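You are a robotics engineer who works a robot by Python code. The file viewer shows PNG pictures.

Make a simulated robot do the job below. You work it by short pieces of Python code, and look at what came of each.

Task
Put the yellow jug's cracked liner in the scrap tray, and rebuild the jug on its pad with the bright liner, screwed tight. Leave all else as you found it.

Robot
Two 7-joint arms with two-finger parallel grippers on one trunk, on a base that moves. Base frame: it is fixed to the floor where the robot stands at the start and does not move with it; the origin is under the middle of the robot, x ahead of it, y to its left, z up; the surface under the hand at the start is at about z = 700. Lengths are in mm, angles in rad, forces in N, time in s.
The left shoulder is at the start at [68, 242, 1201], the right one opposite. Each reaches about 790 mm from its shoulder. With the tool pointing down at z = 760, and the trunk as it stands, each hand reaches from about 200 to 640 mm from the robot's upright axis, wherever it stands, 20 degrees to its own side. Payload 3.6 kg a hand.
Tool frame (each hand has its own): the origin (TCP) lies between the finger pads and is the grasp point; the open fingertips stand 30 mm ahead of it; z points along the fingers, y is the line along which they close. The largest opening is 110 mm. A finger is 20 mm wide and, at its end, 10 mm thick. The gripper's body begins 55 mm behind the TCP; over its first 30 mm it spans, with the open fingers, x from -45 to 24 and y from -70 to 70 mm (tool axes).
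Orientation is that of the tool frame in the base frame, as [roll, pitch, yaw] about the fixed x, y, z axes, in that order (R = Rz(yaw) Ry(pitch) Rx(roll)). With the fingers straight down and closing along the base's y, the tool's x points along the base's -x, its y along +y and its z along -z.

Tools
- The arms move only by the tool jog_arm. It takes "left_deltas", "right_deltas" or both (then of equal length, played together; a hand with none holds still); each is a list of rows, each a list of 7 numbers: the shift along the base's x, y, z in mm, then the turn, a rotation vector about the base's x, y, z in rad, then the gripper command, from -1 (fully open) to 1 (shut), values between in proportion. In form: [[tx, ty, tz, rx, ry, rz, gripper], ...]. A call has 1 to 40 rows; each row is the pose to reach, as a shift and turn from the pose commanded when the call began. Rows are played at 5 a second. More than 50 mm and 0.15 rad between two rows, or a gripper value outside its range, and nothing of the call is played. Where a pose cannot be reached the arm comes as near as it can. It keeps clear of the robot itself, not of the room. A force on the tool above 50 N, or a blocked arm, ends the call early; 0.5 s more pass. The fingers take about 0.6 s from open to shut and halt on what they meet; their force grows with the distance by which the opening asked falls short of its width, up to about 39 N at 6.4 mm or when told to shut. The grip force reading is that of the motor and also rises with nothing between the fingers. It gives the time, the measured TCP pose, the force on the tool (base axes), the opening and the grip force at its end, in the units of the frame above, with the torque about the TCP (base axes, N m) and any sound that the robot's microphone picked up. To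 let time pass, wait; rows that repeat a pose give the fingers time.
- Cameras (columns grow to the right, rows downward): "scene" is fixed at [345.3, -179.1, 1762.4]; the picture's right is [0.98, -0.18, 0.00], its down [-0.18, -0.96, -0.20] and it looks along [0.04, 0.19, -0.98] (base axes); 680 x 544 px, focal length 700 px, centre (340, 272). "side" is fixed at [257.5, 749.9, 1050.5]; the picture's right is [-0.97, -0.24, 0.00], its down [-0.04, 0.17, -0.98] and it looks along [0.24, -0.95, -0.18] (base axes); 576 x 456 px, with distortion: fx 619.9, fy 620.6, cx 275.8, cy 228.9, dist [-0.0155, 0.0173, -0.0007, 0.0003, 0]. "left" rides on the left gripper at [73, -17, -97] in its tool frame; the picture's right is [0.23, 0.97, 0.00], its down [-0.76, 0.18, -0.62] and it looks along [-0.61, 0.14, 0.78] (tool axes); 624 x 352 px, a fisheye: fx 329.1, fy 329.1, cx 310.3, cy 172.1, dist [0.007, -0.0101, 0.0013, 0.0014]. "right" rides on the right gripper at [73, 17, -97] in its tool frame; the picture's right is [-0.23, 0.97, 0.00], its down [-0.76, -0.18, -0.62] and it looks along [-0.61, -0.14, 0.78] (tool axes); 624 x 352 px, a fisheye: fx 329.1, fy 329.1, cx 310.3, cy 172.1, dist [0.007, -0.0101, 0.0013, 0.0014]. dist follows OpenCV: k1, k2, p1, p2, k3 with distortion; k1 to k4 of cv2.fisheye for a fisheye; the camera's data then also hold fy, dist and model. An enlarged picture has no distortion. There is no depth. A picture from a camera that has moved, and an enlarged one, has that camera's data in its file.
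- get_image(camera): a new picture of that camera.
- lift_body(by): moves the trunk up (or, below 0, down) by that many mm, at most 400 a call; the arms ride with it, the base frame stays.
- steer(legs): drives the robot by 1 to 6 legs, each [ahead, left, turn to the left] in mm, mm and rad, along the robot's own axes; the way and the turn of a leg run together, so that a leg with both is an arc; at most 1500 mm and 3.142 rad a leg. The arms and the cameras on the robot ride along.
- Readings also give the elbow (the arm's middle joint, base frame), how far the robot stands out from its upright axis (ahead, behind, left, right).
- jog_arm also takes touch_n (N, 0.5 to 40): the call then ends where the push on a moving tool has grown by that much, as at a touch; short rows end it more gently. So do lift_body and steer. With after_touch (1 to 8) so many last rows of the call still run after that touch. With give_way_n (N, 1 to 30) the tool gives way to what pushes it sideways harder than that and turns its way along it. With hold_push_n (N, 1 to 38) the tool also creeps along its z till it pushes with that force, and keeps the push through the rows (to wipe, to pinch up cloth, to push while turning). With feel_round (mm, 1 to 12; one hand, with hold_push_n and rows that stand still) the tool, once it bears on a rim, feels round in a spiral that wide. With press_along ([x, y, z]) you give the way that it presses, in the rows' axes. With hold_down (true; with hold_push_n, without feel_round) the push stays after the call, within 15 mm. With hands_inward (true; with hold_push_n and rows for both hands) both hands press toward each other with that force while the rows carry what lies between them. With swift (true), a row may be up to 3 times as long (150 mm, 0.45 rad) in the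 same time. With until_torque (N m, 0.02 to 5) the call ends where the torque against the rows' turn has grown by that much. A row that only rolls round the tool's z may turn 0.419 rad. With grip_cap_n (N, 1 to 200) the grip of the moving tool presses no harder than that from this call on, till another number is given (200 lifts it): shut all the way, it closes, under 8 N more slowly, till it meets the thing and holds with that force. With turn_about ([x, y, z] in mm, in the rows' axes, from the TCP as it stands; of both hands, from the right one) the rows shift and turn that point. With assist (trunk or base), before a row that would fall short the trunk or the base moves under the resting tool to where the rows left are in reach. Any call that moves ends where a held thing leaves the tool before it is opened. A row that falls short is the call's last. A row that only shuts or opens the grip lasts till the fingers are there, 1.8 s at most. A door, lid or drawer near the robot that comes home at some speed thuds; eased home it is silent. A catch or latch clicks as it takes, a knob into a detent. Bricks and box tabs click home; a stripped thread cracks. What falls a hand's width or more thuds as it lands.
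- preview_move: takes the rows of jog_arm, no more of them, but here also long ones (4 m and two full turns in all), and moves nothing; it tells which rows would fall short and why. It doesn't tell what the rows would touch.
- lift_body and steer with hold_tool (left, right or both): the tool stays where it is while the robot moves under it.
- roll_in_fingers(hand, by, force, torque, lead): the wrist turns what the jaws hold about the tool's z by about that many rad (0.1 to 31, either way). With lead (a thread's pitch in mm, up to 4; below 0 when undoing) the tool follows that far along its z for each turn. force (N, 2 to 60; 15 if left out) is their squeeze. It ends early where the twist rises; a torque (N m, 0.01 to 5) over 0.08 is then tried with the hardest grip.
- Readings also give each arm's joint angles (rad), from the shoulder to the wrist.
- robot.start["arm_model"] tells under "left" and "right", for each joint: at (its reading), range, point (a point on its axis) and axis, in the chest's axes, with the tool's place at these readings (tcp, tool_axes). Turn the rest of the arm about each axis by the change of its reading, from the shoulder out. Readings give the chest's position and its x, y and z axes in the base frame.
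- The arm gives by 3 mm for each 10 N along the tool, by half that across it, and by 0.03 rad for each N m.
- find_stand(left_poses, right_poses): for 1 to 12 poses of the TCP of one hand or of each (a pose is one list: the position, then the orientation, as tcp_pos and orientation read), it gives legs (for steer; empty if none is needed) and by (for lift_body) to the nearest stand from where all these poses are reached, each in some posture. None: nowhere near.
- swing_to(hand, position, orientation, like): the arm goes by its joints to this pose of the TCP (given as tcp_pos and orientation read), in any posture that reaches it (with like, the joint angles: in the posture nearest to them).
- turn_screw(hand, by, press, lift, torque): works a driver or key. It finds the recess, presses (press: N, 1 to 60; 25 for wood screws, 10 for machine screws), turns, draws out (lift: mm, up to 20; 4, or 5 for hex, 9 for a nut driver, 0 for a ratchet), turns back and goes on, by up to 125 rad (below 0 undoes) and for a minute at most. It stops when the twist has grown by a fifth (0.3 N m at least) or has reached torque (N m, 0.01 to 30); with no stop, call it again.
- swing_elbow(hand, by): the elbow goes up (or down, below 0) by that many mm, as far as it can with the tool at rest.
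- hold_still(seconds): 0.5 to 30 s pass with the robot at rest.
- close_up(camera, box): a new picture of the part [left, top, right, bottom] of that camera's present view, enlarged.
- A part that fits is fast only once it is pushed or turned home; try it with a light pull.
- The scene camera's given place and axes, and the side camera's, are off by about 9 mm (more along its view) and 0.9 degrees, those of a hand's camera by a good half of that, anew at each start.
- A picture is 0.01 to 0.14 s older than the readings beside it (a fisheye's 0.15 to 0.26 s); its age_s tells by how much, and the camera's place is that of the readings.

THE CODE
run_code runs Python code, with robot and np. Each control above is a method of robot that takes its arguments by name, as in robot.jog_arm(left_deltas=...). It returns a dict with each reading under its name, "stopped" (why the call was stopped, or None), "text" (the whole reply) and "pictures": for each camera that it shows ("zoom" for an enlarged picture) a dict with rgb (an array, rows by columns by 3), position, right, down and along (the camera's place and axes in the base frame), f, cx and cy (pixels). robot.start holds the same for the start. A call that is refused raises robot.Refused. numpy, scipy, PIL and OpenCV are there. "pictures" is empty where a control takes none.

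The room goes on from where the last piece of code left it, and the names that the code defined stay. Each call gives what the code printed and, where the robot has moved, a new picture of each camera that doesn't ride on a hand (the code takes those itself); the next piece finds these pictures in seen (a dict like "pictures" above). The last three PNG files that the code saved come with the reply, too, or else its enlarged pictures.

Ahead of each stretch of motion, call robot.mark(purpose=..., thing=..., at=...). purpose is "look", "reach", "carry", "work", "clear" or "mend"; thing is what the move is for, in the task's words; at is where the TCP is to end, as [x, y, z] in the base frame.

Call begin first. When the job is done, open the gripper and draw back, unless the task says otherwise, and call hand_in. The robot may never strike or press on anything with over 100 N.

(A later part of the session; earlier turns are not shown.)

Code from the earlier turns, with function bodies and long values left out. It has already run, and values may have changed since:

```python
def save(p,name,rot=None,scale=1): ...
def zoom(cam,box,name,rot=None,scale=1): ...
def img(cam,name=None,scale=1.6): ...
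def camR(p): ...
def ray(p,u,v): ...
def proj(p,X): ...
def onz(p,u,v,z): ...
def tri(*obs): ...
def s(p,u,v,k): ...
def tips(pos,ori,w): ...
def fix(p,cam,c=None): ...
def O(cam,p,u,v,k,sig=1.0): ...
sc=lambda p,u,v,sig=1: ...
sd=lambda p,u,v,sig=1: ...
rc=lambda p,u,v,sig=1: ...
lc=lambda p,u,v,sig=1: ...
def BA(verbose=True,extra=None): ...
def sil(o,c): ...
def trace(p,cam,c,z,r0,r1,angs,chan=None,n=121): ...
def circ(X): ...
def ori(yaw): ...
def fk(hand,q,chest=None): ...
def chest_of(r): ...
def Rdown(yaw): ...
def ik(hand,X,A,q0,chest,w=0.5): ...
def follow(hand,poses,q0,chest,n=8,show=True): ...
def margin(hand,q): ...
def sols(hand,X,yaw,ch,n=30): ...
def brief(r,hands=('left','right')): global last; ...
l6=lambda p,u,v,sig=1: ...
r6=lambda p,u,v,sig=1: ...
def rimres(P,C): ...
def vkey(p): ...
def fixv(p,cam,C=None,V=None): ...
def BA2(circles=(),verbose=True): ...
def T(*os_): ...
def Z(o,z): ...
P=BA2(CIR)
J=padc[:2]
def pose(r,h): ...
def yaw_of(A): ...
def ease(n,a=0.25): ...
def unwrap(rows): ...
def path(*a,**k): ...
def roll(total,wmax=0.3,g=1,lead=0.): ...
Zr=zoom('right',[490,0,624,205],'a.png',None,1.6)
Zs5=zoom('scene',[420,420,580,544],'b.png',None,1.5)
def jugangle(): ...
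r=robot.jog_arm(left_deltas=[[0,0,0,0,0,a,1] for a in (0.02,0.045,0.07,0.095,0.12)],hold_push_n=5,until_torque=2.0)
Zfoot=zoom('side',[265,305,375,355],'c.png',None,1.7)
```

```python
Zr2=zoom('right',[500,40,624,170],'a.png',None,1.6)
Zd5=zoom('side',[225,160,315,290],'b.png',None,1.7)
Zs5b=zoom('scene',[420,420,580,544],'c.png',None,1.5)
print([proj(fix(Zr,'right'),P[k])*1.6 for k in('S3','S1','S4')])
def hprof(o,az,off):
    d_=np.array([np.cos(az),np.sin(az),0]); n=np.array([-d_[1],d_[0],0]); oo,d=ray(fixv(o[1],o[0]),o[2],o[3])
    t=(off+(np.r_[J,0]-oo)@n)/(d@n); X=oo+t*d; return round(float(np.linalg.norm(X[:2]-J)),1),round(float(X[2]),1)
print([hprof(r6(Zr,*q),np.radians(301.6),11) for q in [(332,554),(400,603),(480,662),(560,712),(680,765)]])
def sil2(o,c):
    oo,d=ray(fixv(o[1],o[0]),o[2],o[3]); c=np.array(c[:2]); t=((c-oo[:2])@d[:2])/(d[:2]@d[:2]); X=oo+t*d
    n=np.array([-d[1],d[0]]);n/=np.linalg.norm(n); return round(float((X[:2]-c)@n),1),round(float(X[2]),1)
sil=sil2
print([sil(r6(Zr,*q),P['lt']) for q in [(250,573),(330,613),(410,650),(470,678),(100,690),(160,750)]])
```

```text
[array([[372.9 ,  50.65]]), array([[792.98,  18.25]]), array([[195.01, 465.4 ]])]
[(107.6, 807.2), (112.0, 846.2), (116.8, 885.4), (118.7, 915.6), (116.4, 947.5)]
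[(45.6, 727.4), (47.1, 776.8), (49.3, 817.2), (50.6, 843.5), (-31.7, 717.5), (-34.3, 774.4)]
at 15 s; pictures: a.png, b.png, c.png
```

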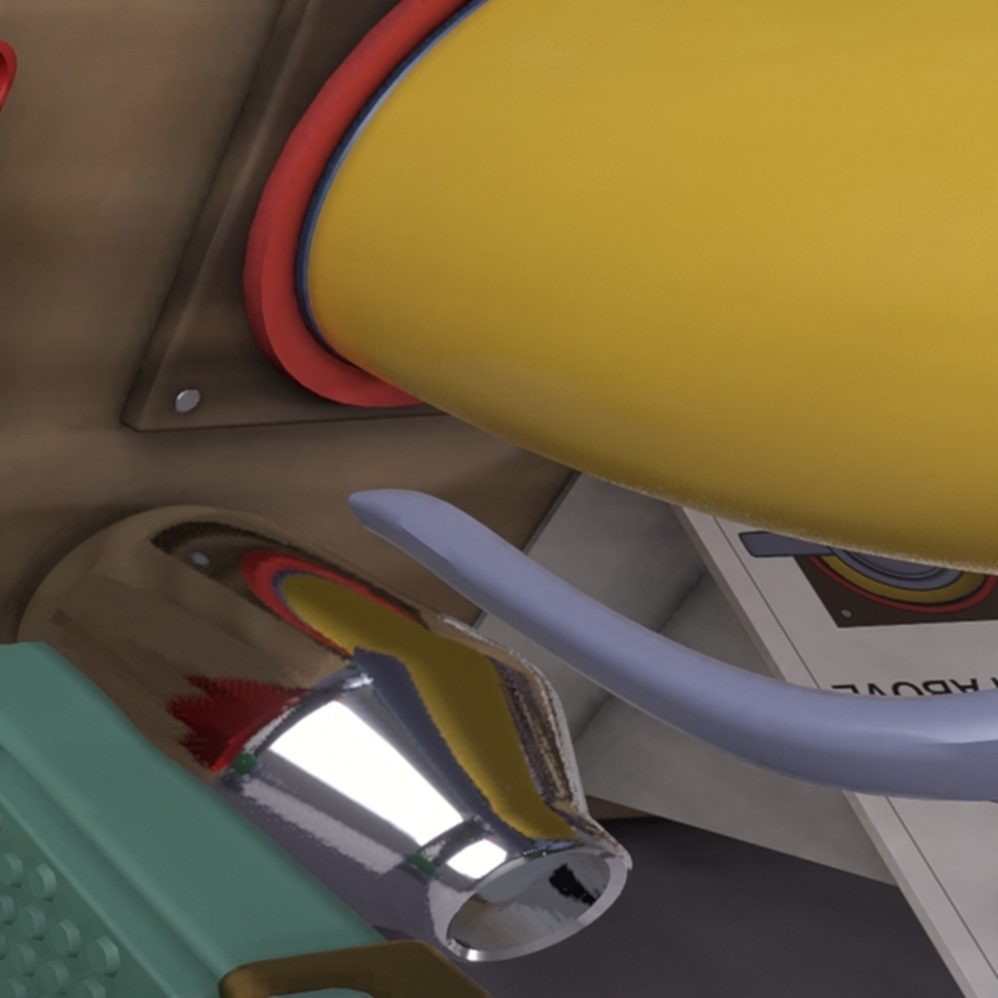

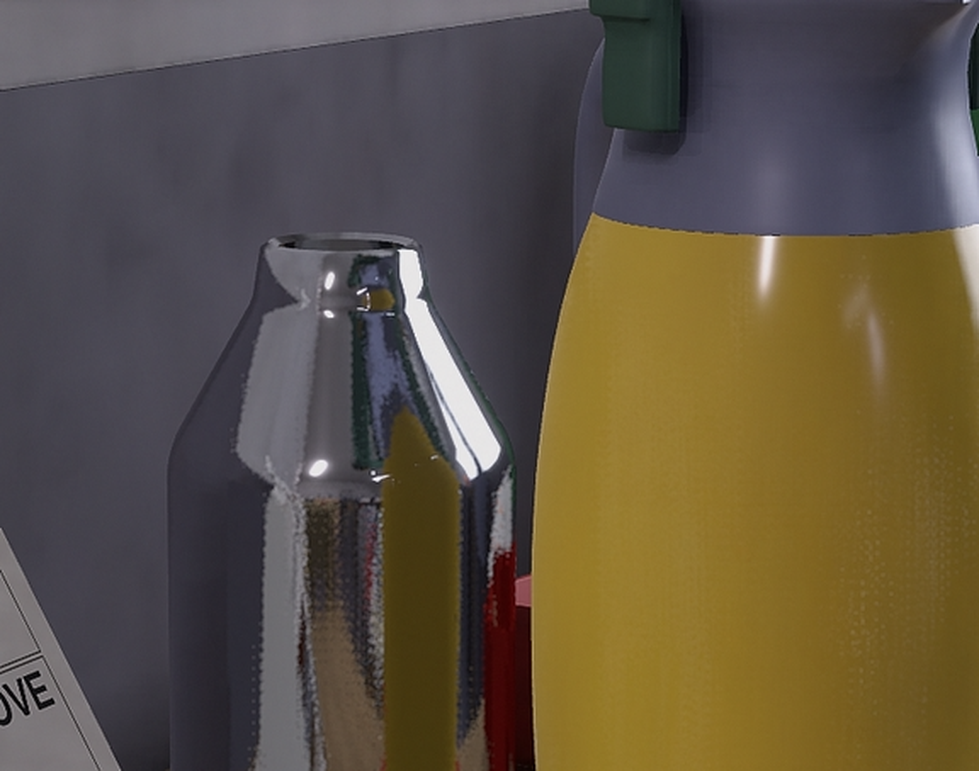

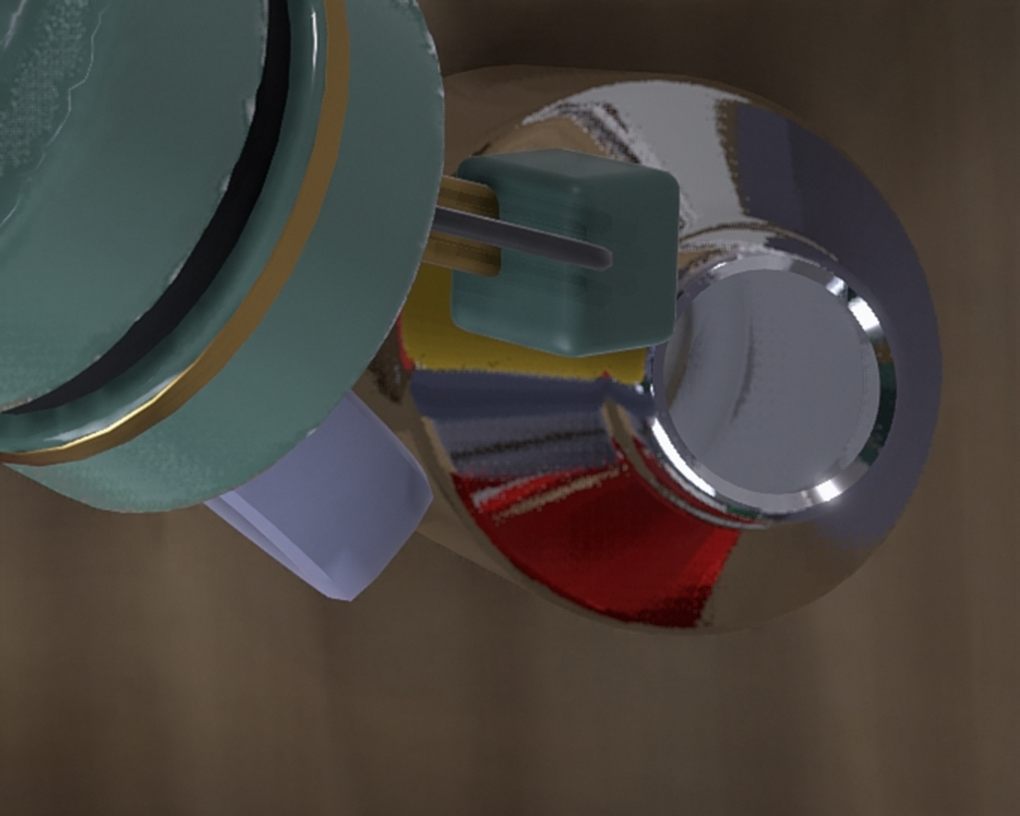

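```python
def prof(steps,g=1):
    return [[0,0,0,0,0,float(a),g] for a in np.cumsum(steps)]
steps=[.04,.08,.1,.1,.1,.1,.1,.12,.16,.22]+[.28]*11+[.22,.13,.05]
print(sum(steps))
rows=prof(steps)
pv=robot.preview_move(left_deltas=rows)['text']; print(pv)
if pv.startswith('every'):
    r=robot.jog_arm(left_deltas=rows,hold_push_n=5,until_torque=1.5); brief(r,['left'])
    Zd6=zoom('side',[225,160,315,290],'b.png',None,1.7)
    L=img('left','a.png')
    Zfoot=zoom('side',[265,305,375,355],'c.png',None,1.7)
```

```text
4.6000000000000005
every row is in reach
t 20.2 stopped: None
  left [432.9, -219.0, 995.8] [-3.137, -0.004, -2.284] F [2.9, -1.1, 6.4] T [-0.04, 0.04, -0.15] w 101.6 g 39.5 q [ 1.64  0.07 -1.88  1.64  1.98 -1.5   2.87]
   left joints allow a turn about the tool's z of [6.109, -0.698]
at 20 s; pictures: scene, side, b.png, a.png, c.png
```

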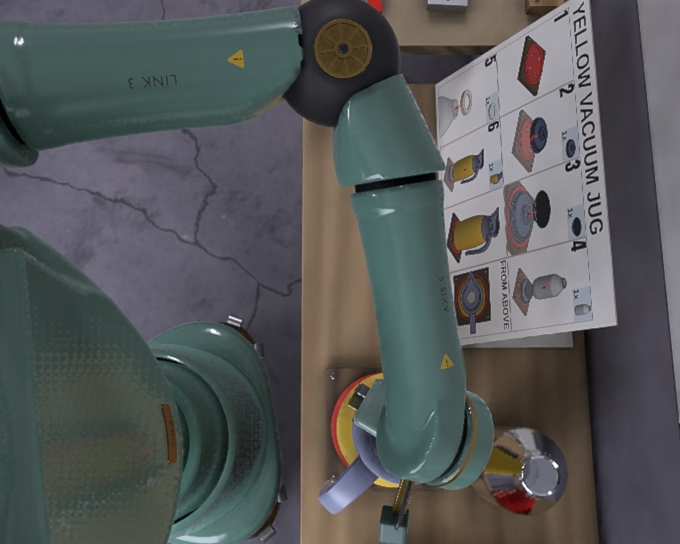

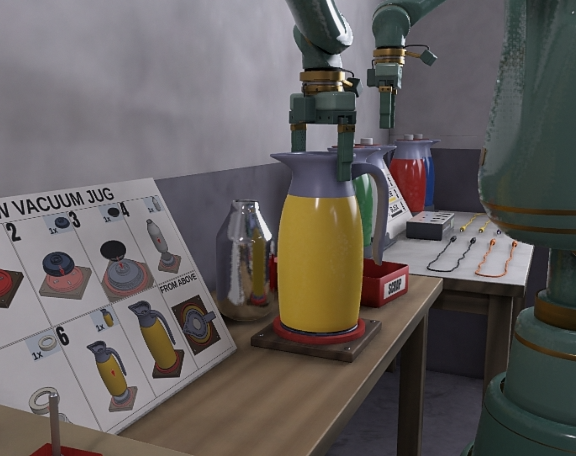

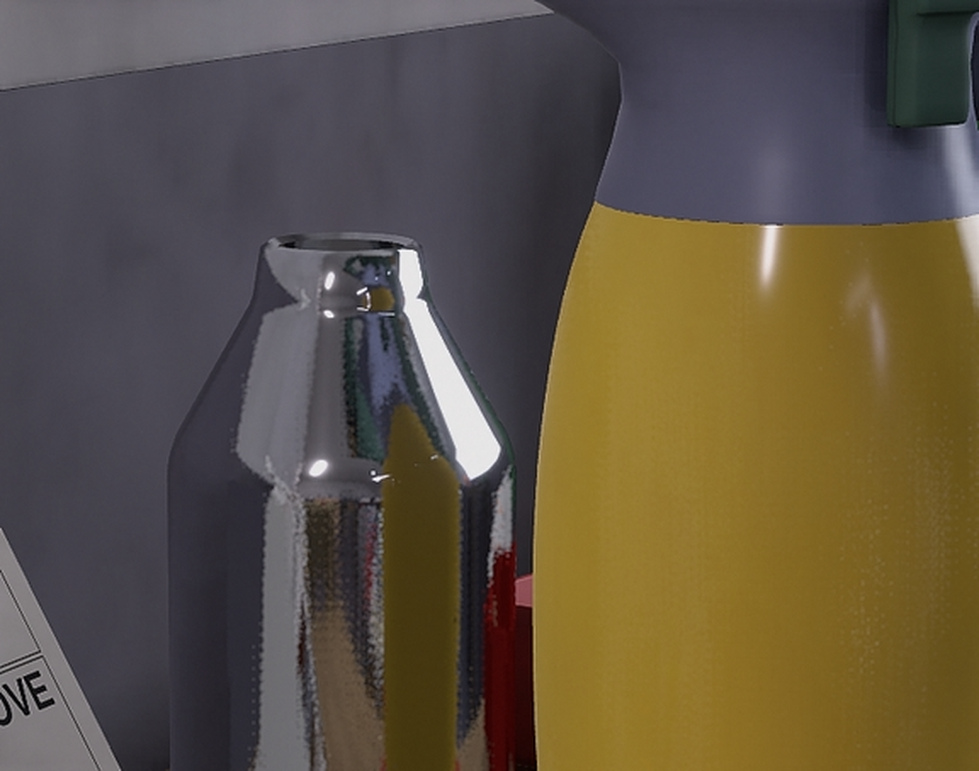

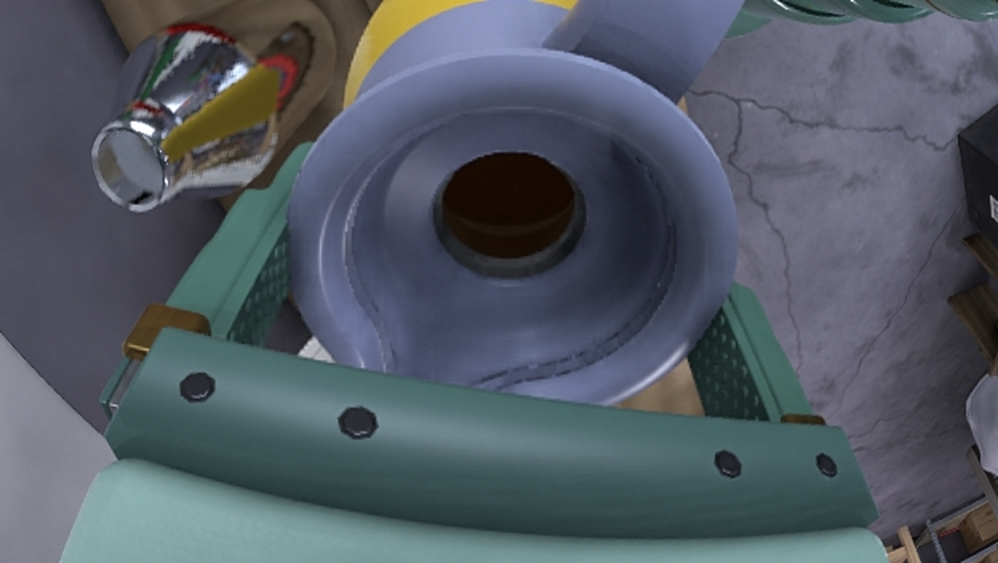

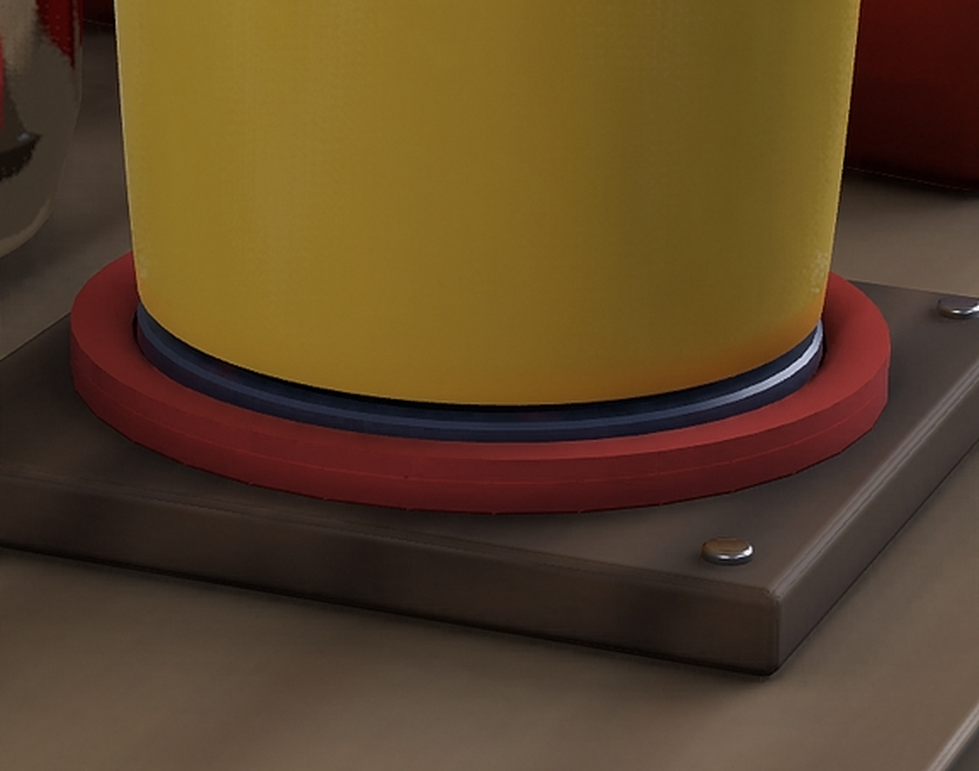

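```python
rows=[[0,0,.1,0,0,.08,1],[0,0,.2,0,0,.22,1],[0,0,.3,0,0,.36,1],[0,0,.3,0,0,.46,1],[0,0,.3,0,0,.5,1],[0,0,.3,0,0,.5,-1],[0,0,.3,0,0,.5,-1]]
rows+=[[0,0,z,0,0,.5,-1] for z in (6,20,36,46)]
pv=robot.preview_move(left_deltas=rows)['text']; print(pv)
r=robot.jog_arm(left_deltas=rows); brief(r,['left'])
rows=path('left',[[433,-220.3,1042]],dyaw=-2*np.pi,wmax=0.42,level=False)
pv=robot.preview_move(left_deltas=rows)['text']; print(len(rows),pv)
if pv.startswith('every') and not r['stopped'] and r['left_tcp_pos'][2]>1039:
    r=robot.jog_arm(left_deltas=rows,swift=True); brief(r,['left'])
Zg=zoom('side',[265,120,380,190],'b.png',None,1.7)
L=img('left','a.png')
```

```text
every row is in reach
t 22.9 stopped: None
  left [432.3, -220.8, 1041.2] [-3.14, 0.0, -1.785] F [0.0, 0.4, -0.3] T [-0.04, 0.0, -0.01] w 110.2 g 0.1 q [ 2.15 -0.15 -2.3   1.67  2.42 -0.95  3.  ]
   left joints allow a turn about the tool's z of [6.283, -0.349]
20 every row is in reach
t 27.4 stopped: None
  left [432.7, -219.3, 1040.1] [-3.136, -0.002, -1.778] F [0.1, -0.6, -0.2] T [0.03, -0.01, -0.02] w 110.2 g 0.1 q [ 1.31  0.1  -1.37  1.68  2.02 -2.19 -2.63]
   left joints allow a turn about the tool's z of [0.698, -6.283]
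at 27 s; pictures: scene, side, b.png, a.png
```

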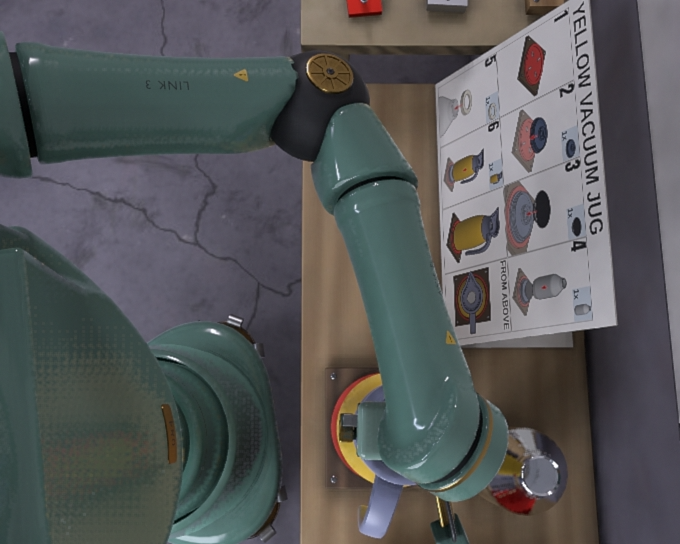

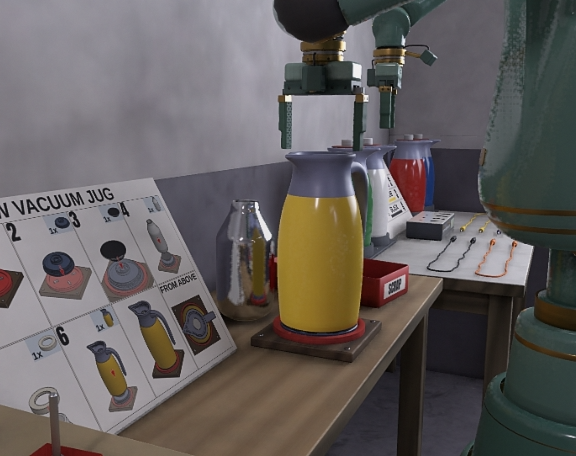

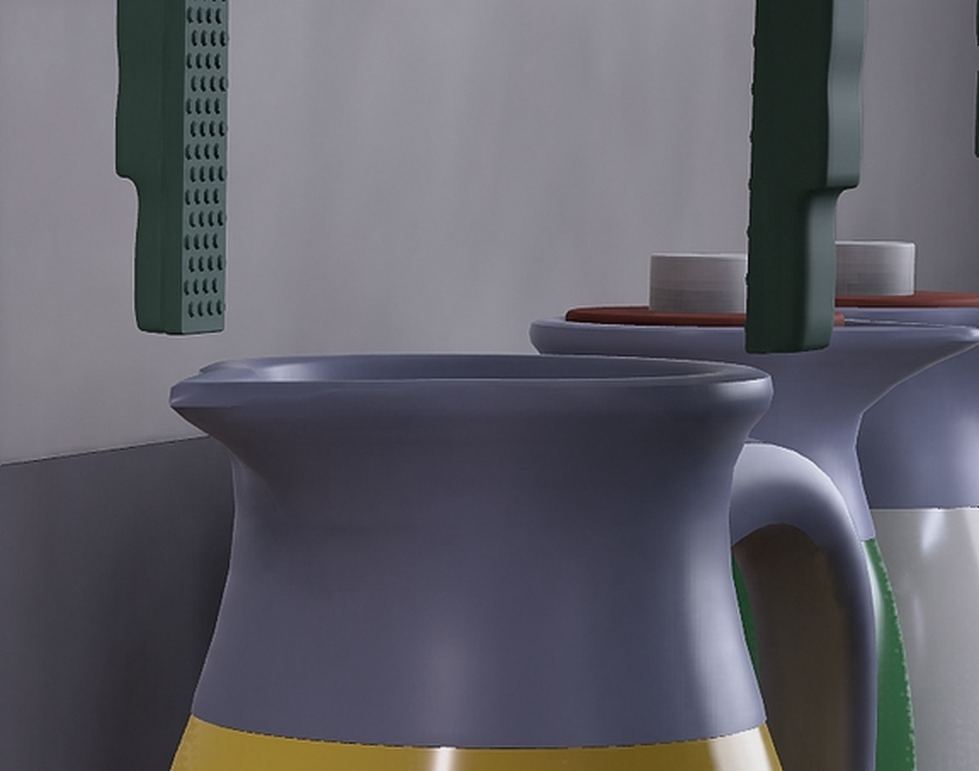

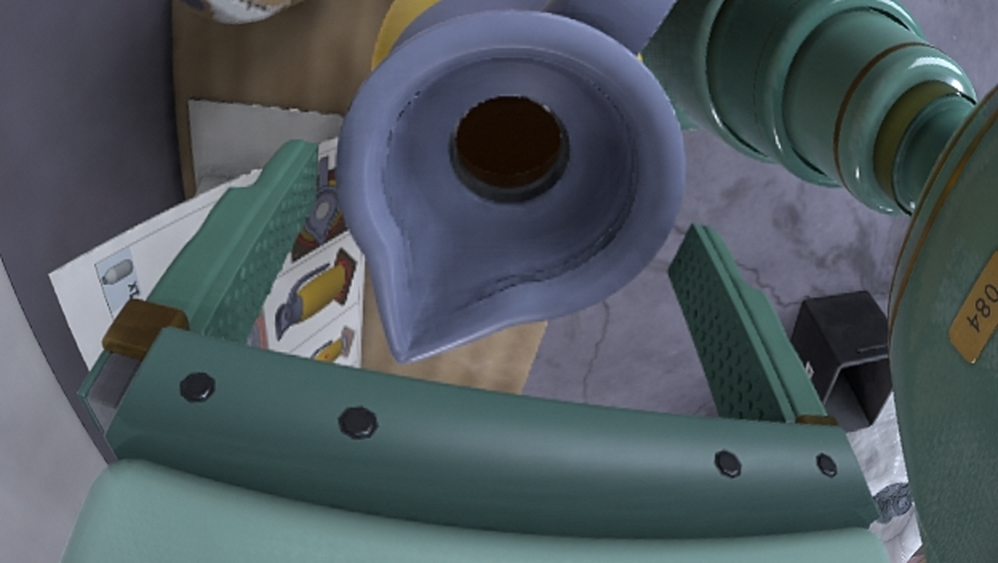

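```python
rows=path('left',[[432.6,-220.6,1028],[432.6,-220.6,994]],vmax=9,blend=6)
r=robot.jog_arm(left_deltas=rows,touch_n=4); brief(r,['left'])
if not r['stopped']:
    r=robot.jog_arm(left_deltas=[[0,0,0,0,0,0,1]]*2); brief(r,['left'])
    rows=roll(2*np.pi,0.3)
    pv=robot.preview_move(left_deltas=rows)['text']; print(len(rows),pv)
    if pv.startswith('every') and r['left_finger_force']>30:
        r=robot.jog_arm(left_deltas=rows,hold_push_n=4,until_torque=1.5); brief(r,['left'])
Zd6=zoom('side',[225,160,315,290],'b.png',None,1.7)
L=img('left','a.png')
Zfoot=zoom('side',[265,305,375,355],'c.png',None,1.7)
```

```text
t 29.9 stopped: None
  left [433.5, -221.5, 992.6] [3.138, -0.001, -1.78] F [0.5, 0.8, 0.2] T [0.02, 0.05, -0.02] w 110.2 g 0.1 q [ 1.2   0.09 -1.38  1.63  1.87 -2.14 -2.72]
   left joints allow a turn about the tool's z of [0.349, -6.283]
t 30.6 stopped: None
  left [433.7, -221.1, 993.9] [3.138, -0.001, -1.78] F [-1.9, 0.1, 0.7] T [-0.06, 0.01, -0.02] w 101.5 g 38.9 q [ 1.2   0.09 -1.38  1.63  1.87 -2.14 -2.71]
   left joints allow a turn about the tool's z of [0.349, -6.283]
25 every row is in reach
t 36.0 stopped: None
  left [432.5, -221.5, 997.0] [3.137, -0.003, -1.784] F [-1.9, 0.8, 4.2] T [-0.17, 0.24, -0.15] w 101.9 g 39.3 q [ 2.05 -0.18 -2.34  1.63  2.33 -0.9   3.02]
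   left joints allow a turn about the tool's z of [6.283, -0.349]
at 36 s; pictures: scene, side, b.png, a.png, c.png
```

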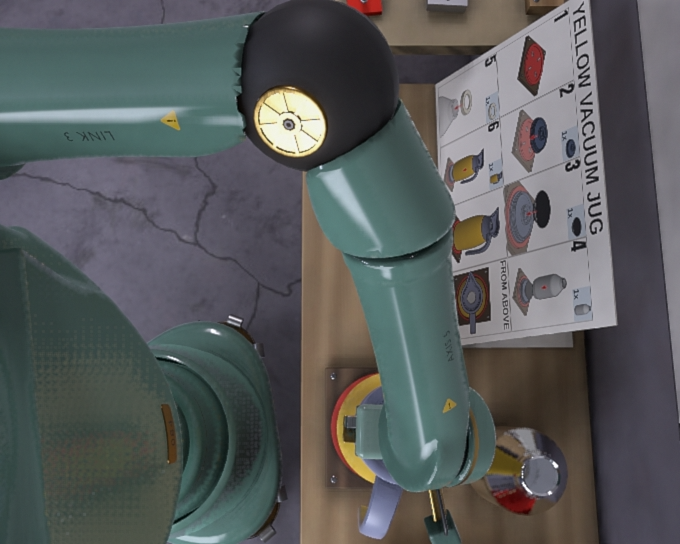

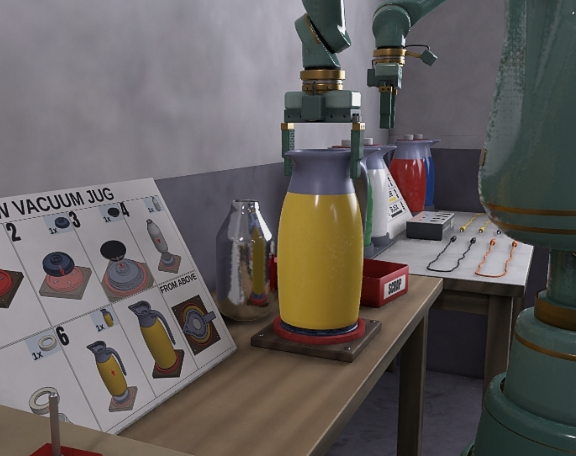

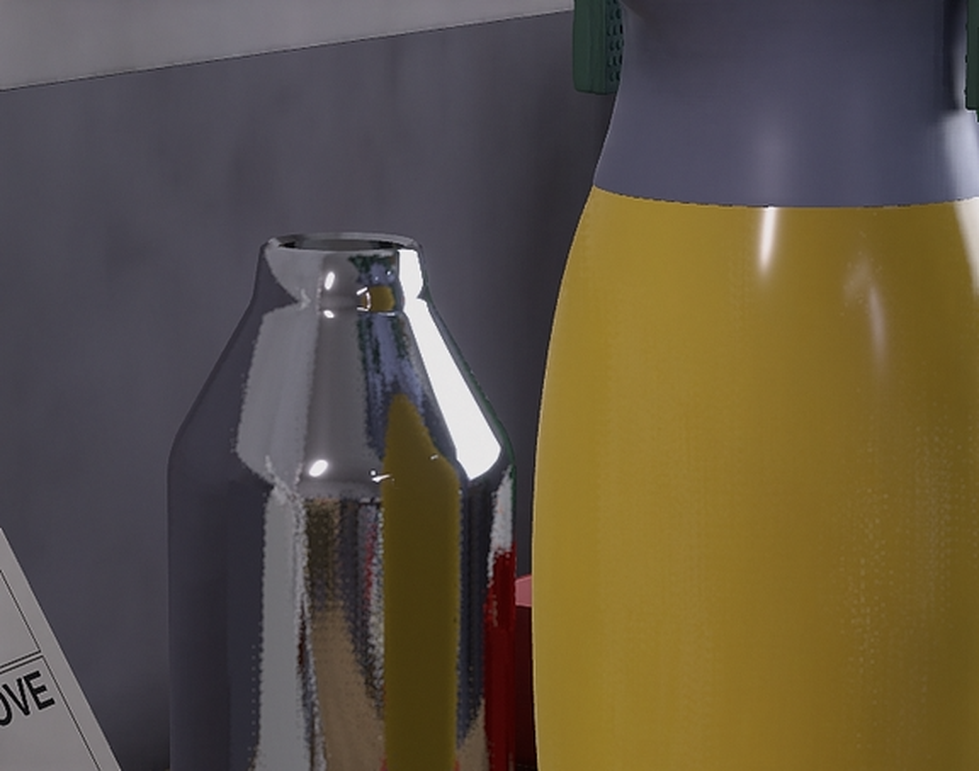

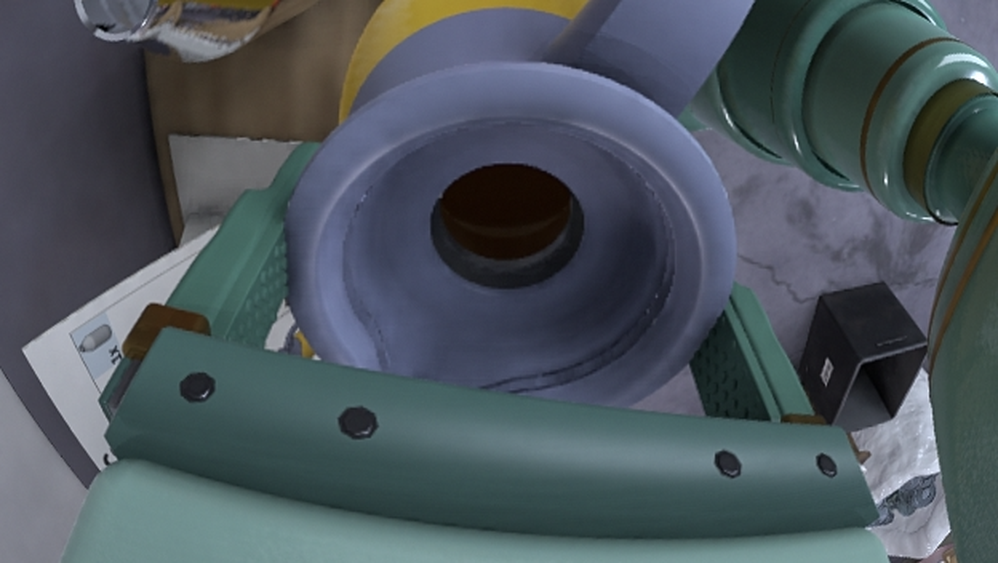

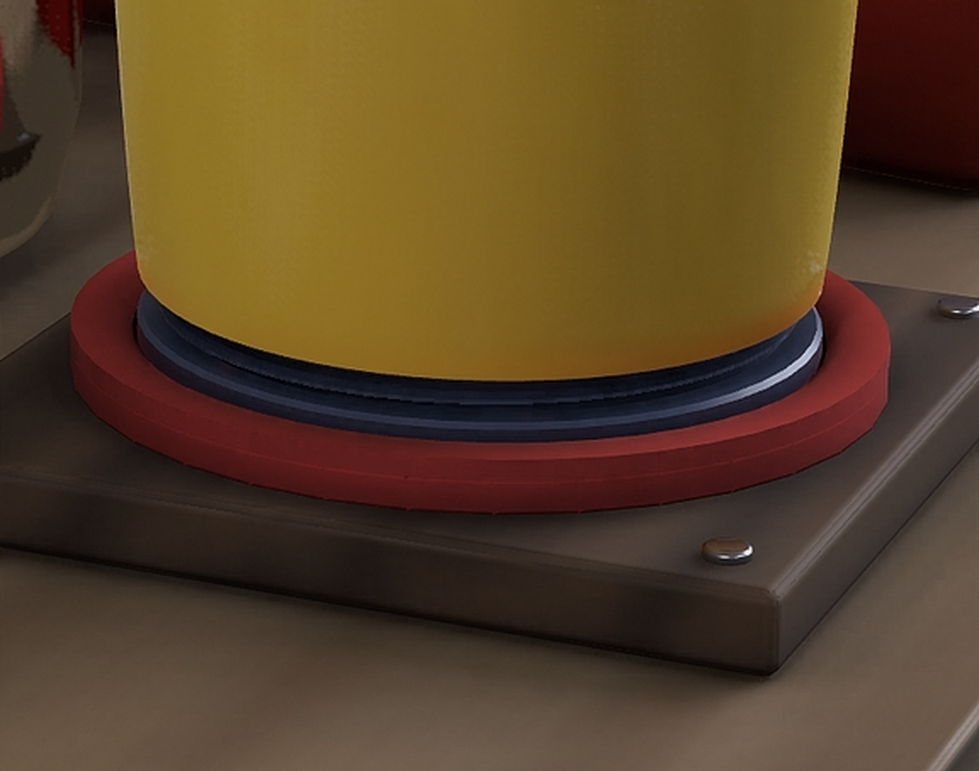

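```python
def regrip(dyaw,zup,zdown,xy=(432.8,-220.0)):
    X0=pose(last,'left')[0]; h=zup-X0[2]
    rows=[[0,0,0,0,0,0,-1]]*2+[[0,0,h*u,0,0,0,-1] for u in (.13,.45,.8,1)]
    r=robot.jog_arm(left_deltas=rows); brief(r,['left'])
    if r['stopped']: return False
    rows=path('left',[[xy[0],xy[1],zup]],dyaw=dyaw,wmax=0.42,level=False)
    pv=robot.preview_move(left_deltas=rows)['text']
    if not pv.startswith('every'): print(pv); return False
    r=robot.jog_arm(left_deltas=rows,swift=True); brief(r,['left'])
    if r['stopped']: return False
    rows=path('left',[[xy[0],xy[1],zup-10],[xy[0],xy[1],zdown]],vmax=9,blend=5)
    r=robot.jog_arm(left_deltas=rows,touch_n=4); brief(r,['left'])
    if r['stopped']: return False
    r=robot.jog_arm(left_deltas=[[0,0,0,0,0,0,1]]*2); brief(r,['left'])
    return r['left_finger_force']>30 and r['left_width']>98
ok=regrip(-2*np.pi,1046,997)
if ok:
    L6=img('left')
    r=robot.jog_arm(left_deltas=roll(2.6,0.3),hold_push_n=4,until_torque=1.5); brief(r,['left'])
L=img('left','a.png')
Zfoot=zoom('side',[265,305,375,355],'c.png',None,1.7)
```

```text
t 38.2 stopped: None
  left [432.4, -222.4, 1044.6] [-3.14, 0.006, -1.784] F [-0.1, -0.7, 0.0] T [0.0, 0.01, 0.0] w 109.9 g 0.1 q [ 2.15 -0.15 -2.29  1.67  2.43 -0.98  3.01]
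   left joints allow a turn about the tool's z of [6.283, -0.349]
t 42.7 stopped: None
  left [433.6, -219.2, 1045.9] [3.135, 0.001, -1.778] F [0.2, -0.2, -0.4] T [-0.02, 0.01, 0.02] w 109.9 g 0.0 q [ 1.31  0.09 -1.35  1.67  2.05 -2.24 -2.61]
   left joints allow a turn about the tool's z of [0.698, -6.283]
t 45.1 stopped: None
  left [433.8, -219.0, 996.9] [-3.139, 0.004, -1.779] F [-0.1, -0.5, -0.1] T [0.0, 0.0, 0.01] w 109.9 g 0.2 q [ 1.17  0.08 -1.34  1.64  1.88 -2.21 -2.68]
   left joints allow a turn about the tool's z of [0.349, -6.283]
t 46.1 stopped: None
  left [433.3, -219.1, 996.9] [-3.138, 0.002, -1.779] F [-1.1, 0.4, 1.0] T [0.0, 0.03, -0.03] w 101.7 g 39.2 q [ 1.17  0.08 -1.34  1.64  1.88 -2.21 -2.68]
   left joints allow a turn about the tool's z of [0.349, -6.283]
t 48.9 stopped: None
  left [432.9, -220.9, 998.1] [-3.138, 0.005, 0.815] F [-0.6, -1.9, 6.4] T [0.07, -0.01, -0.15] w 101.7 g 39.0 q [ 1.44  0.11 -1.64  1.64  1.93 -1.8  -0.21]
   left joints allow a turn about the tool's z of [2.967, -4.014]
at 49 s; pictures: scene, side, a.png, c.png
```

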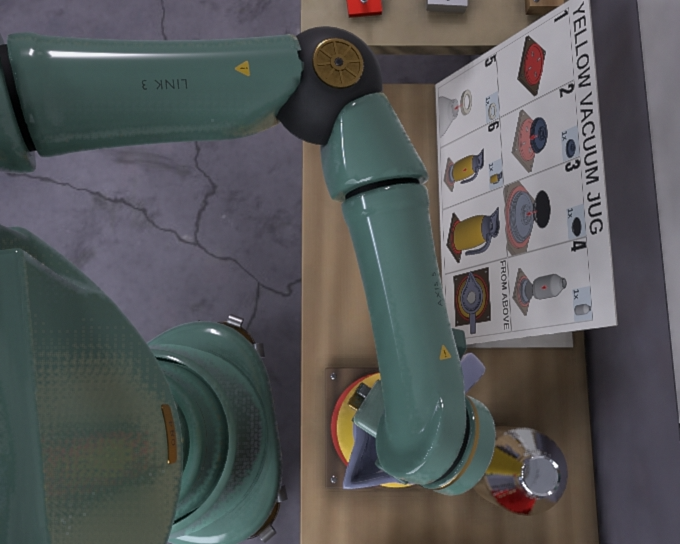

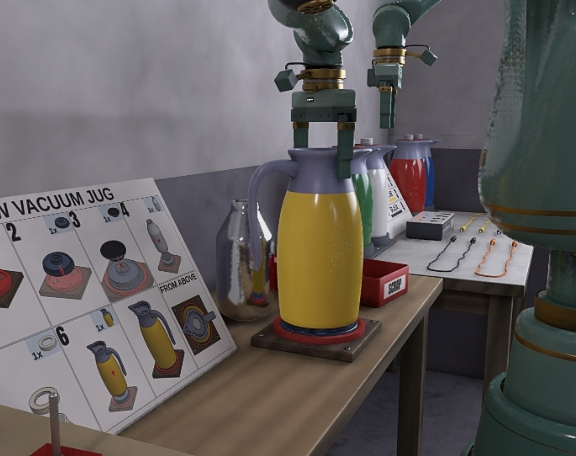

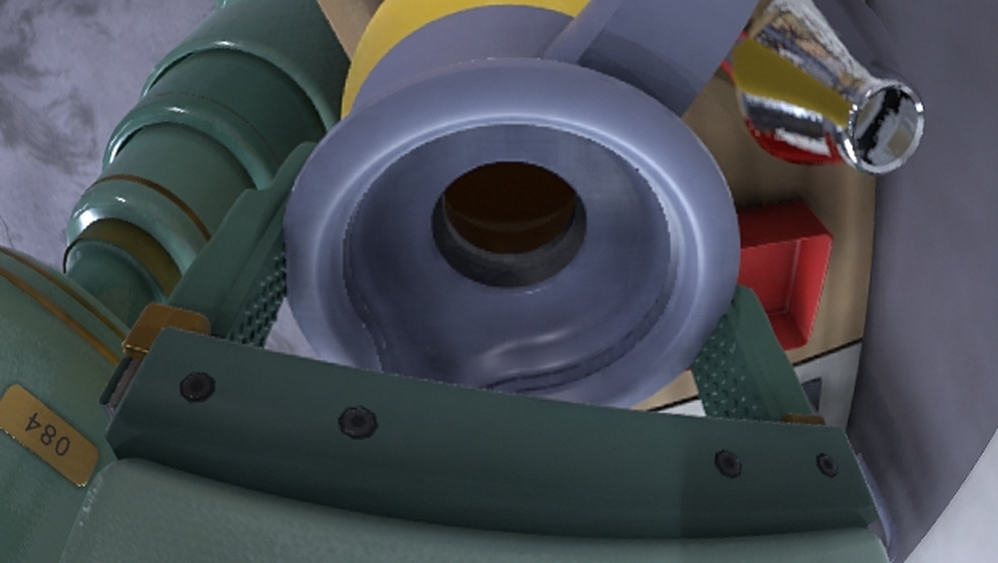

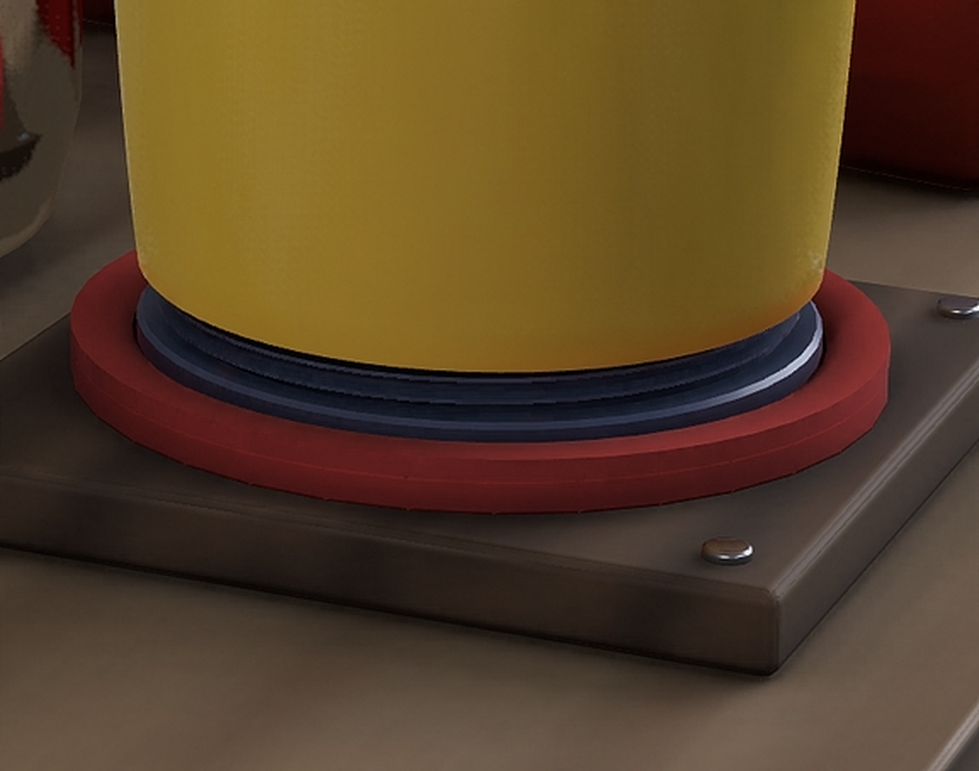

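```python
rows=roll(3.3,0.3); print(robot.preview_move(left_deltas=rows)['text'])
r=robot.jog_arm(left_deltas=rows,hold_push_n=4,until_torque=1.5); brief(r,['left'])
L=img('left','a.png')
Zfoot=zoom('side',[265,305,375,355],'c.png',None,1.7)
```

```text
every row is in reach
t 52.1 stopped: None
  left [433.6, -219.4, 1001.1] [-3.138, 0.003, -2.163] F [0.8, -1.4, 4.3] T [-0.05, 0.01, -0.15] w 101.7 g 38.6 q [ 1.82  0.   -2.06  1.65  2.07 -1.27  2.9 ]
   left joints allow a turn about the tool's z of [6.283, -0.698]
at 52 s; pictures: scene, side, a.png, c.png
```

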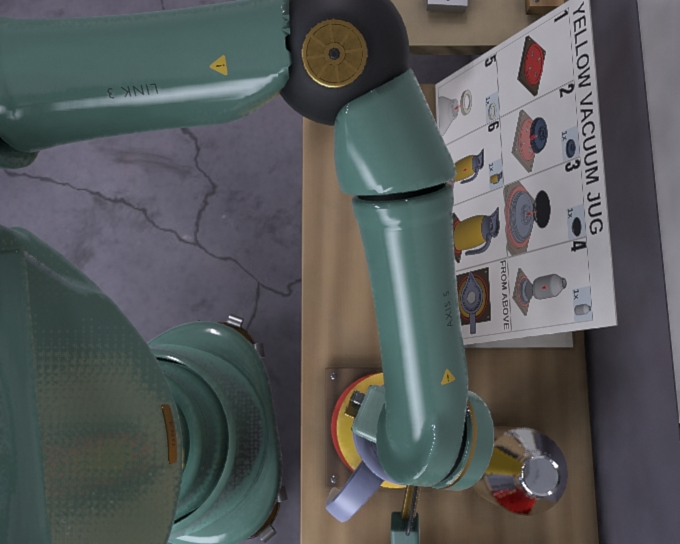

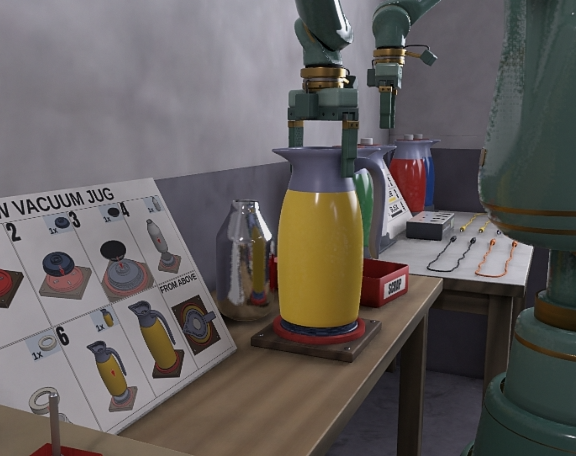

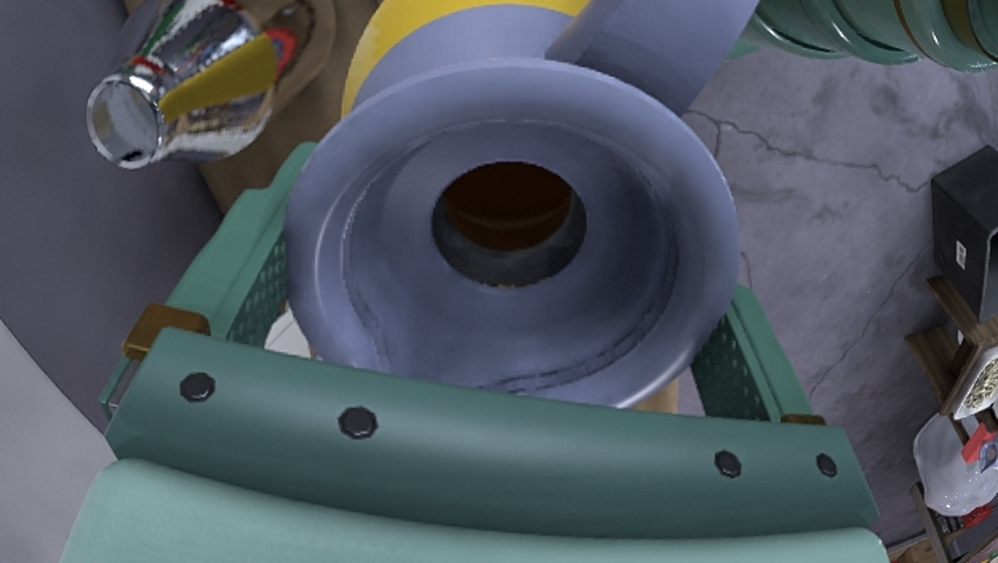

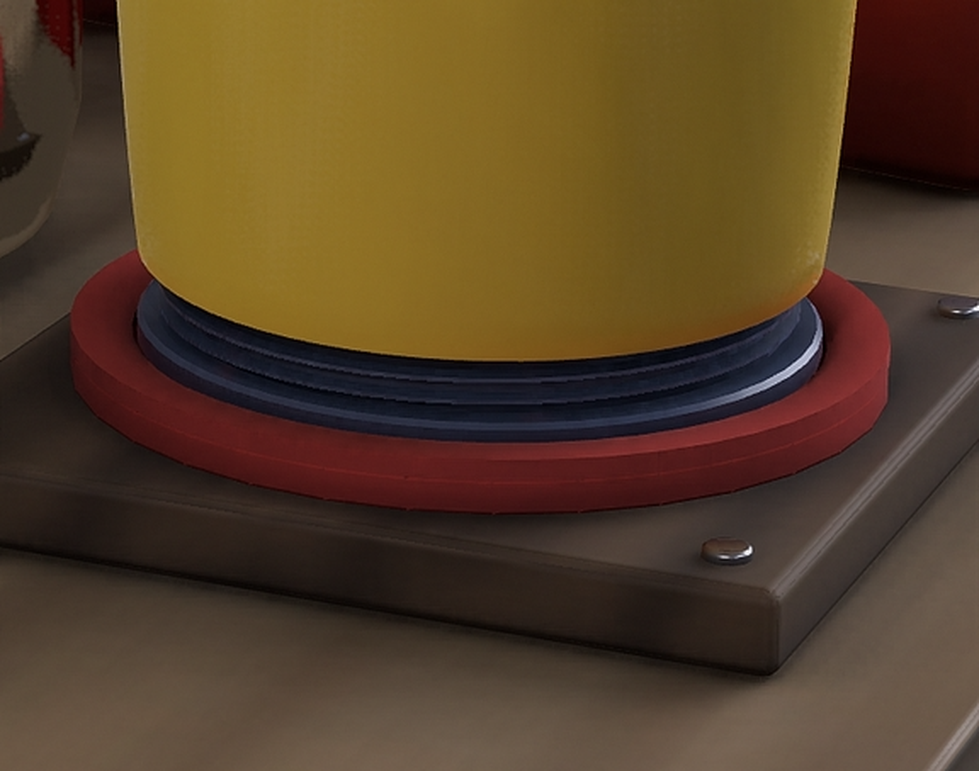

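```python
Zc=zoom('scene',[495,175,560,262],'a.png',1,1.8)
Zc2=zoom('scene',[515,110,565,165],'b.png',1,1.8)
Zc3=zoom('side',[30,240,165,310],'c.png',None,2)
```

```text
at 52 s; pictures: a.png, b.png, c.png
```

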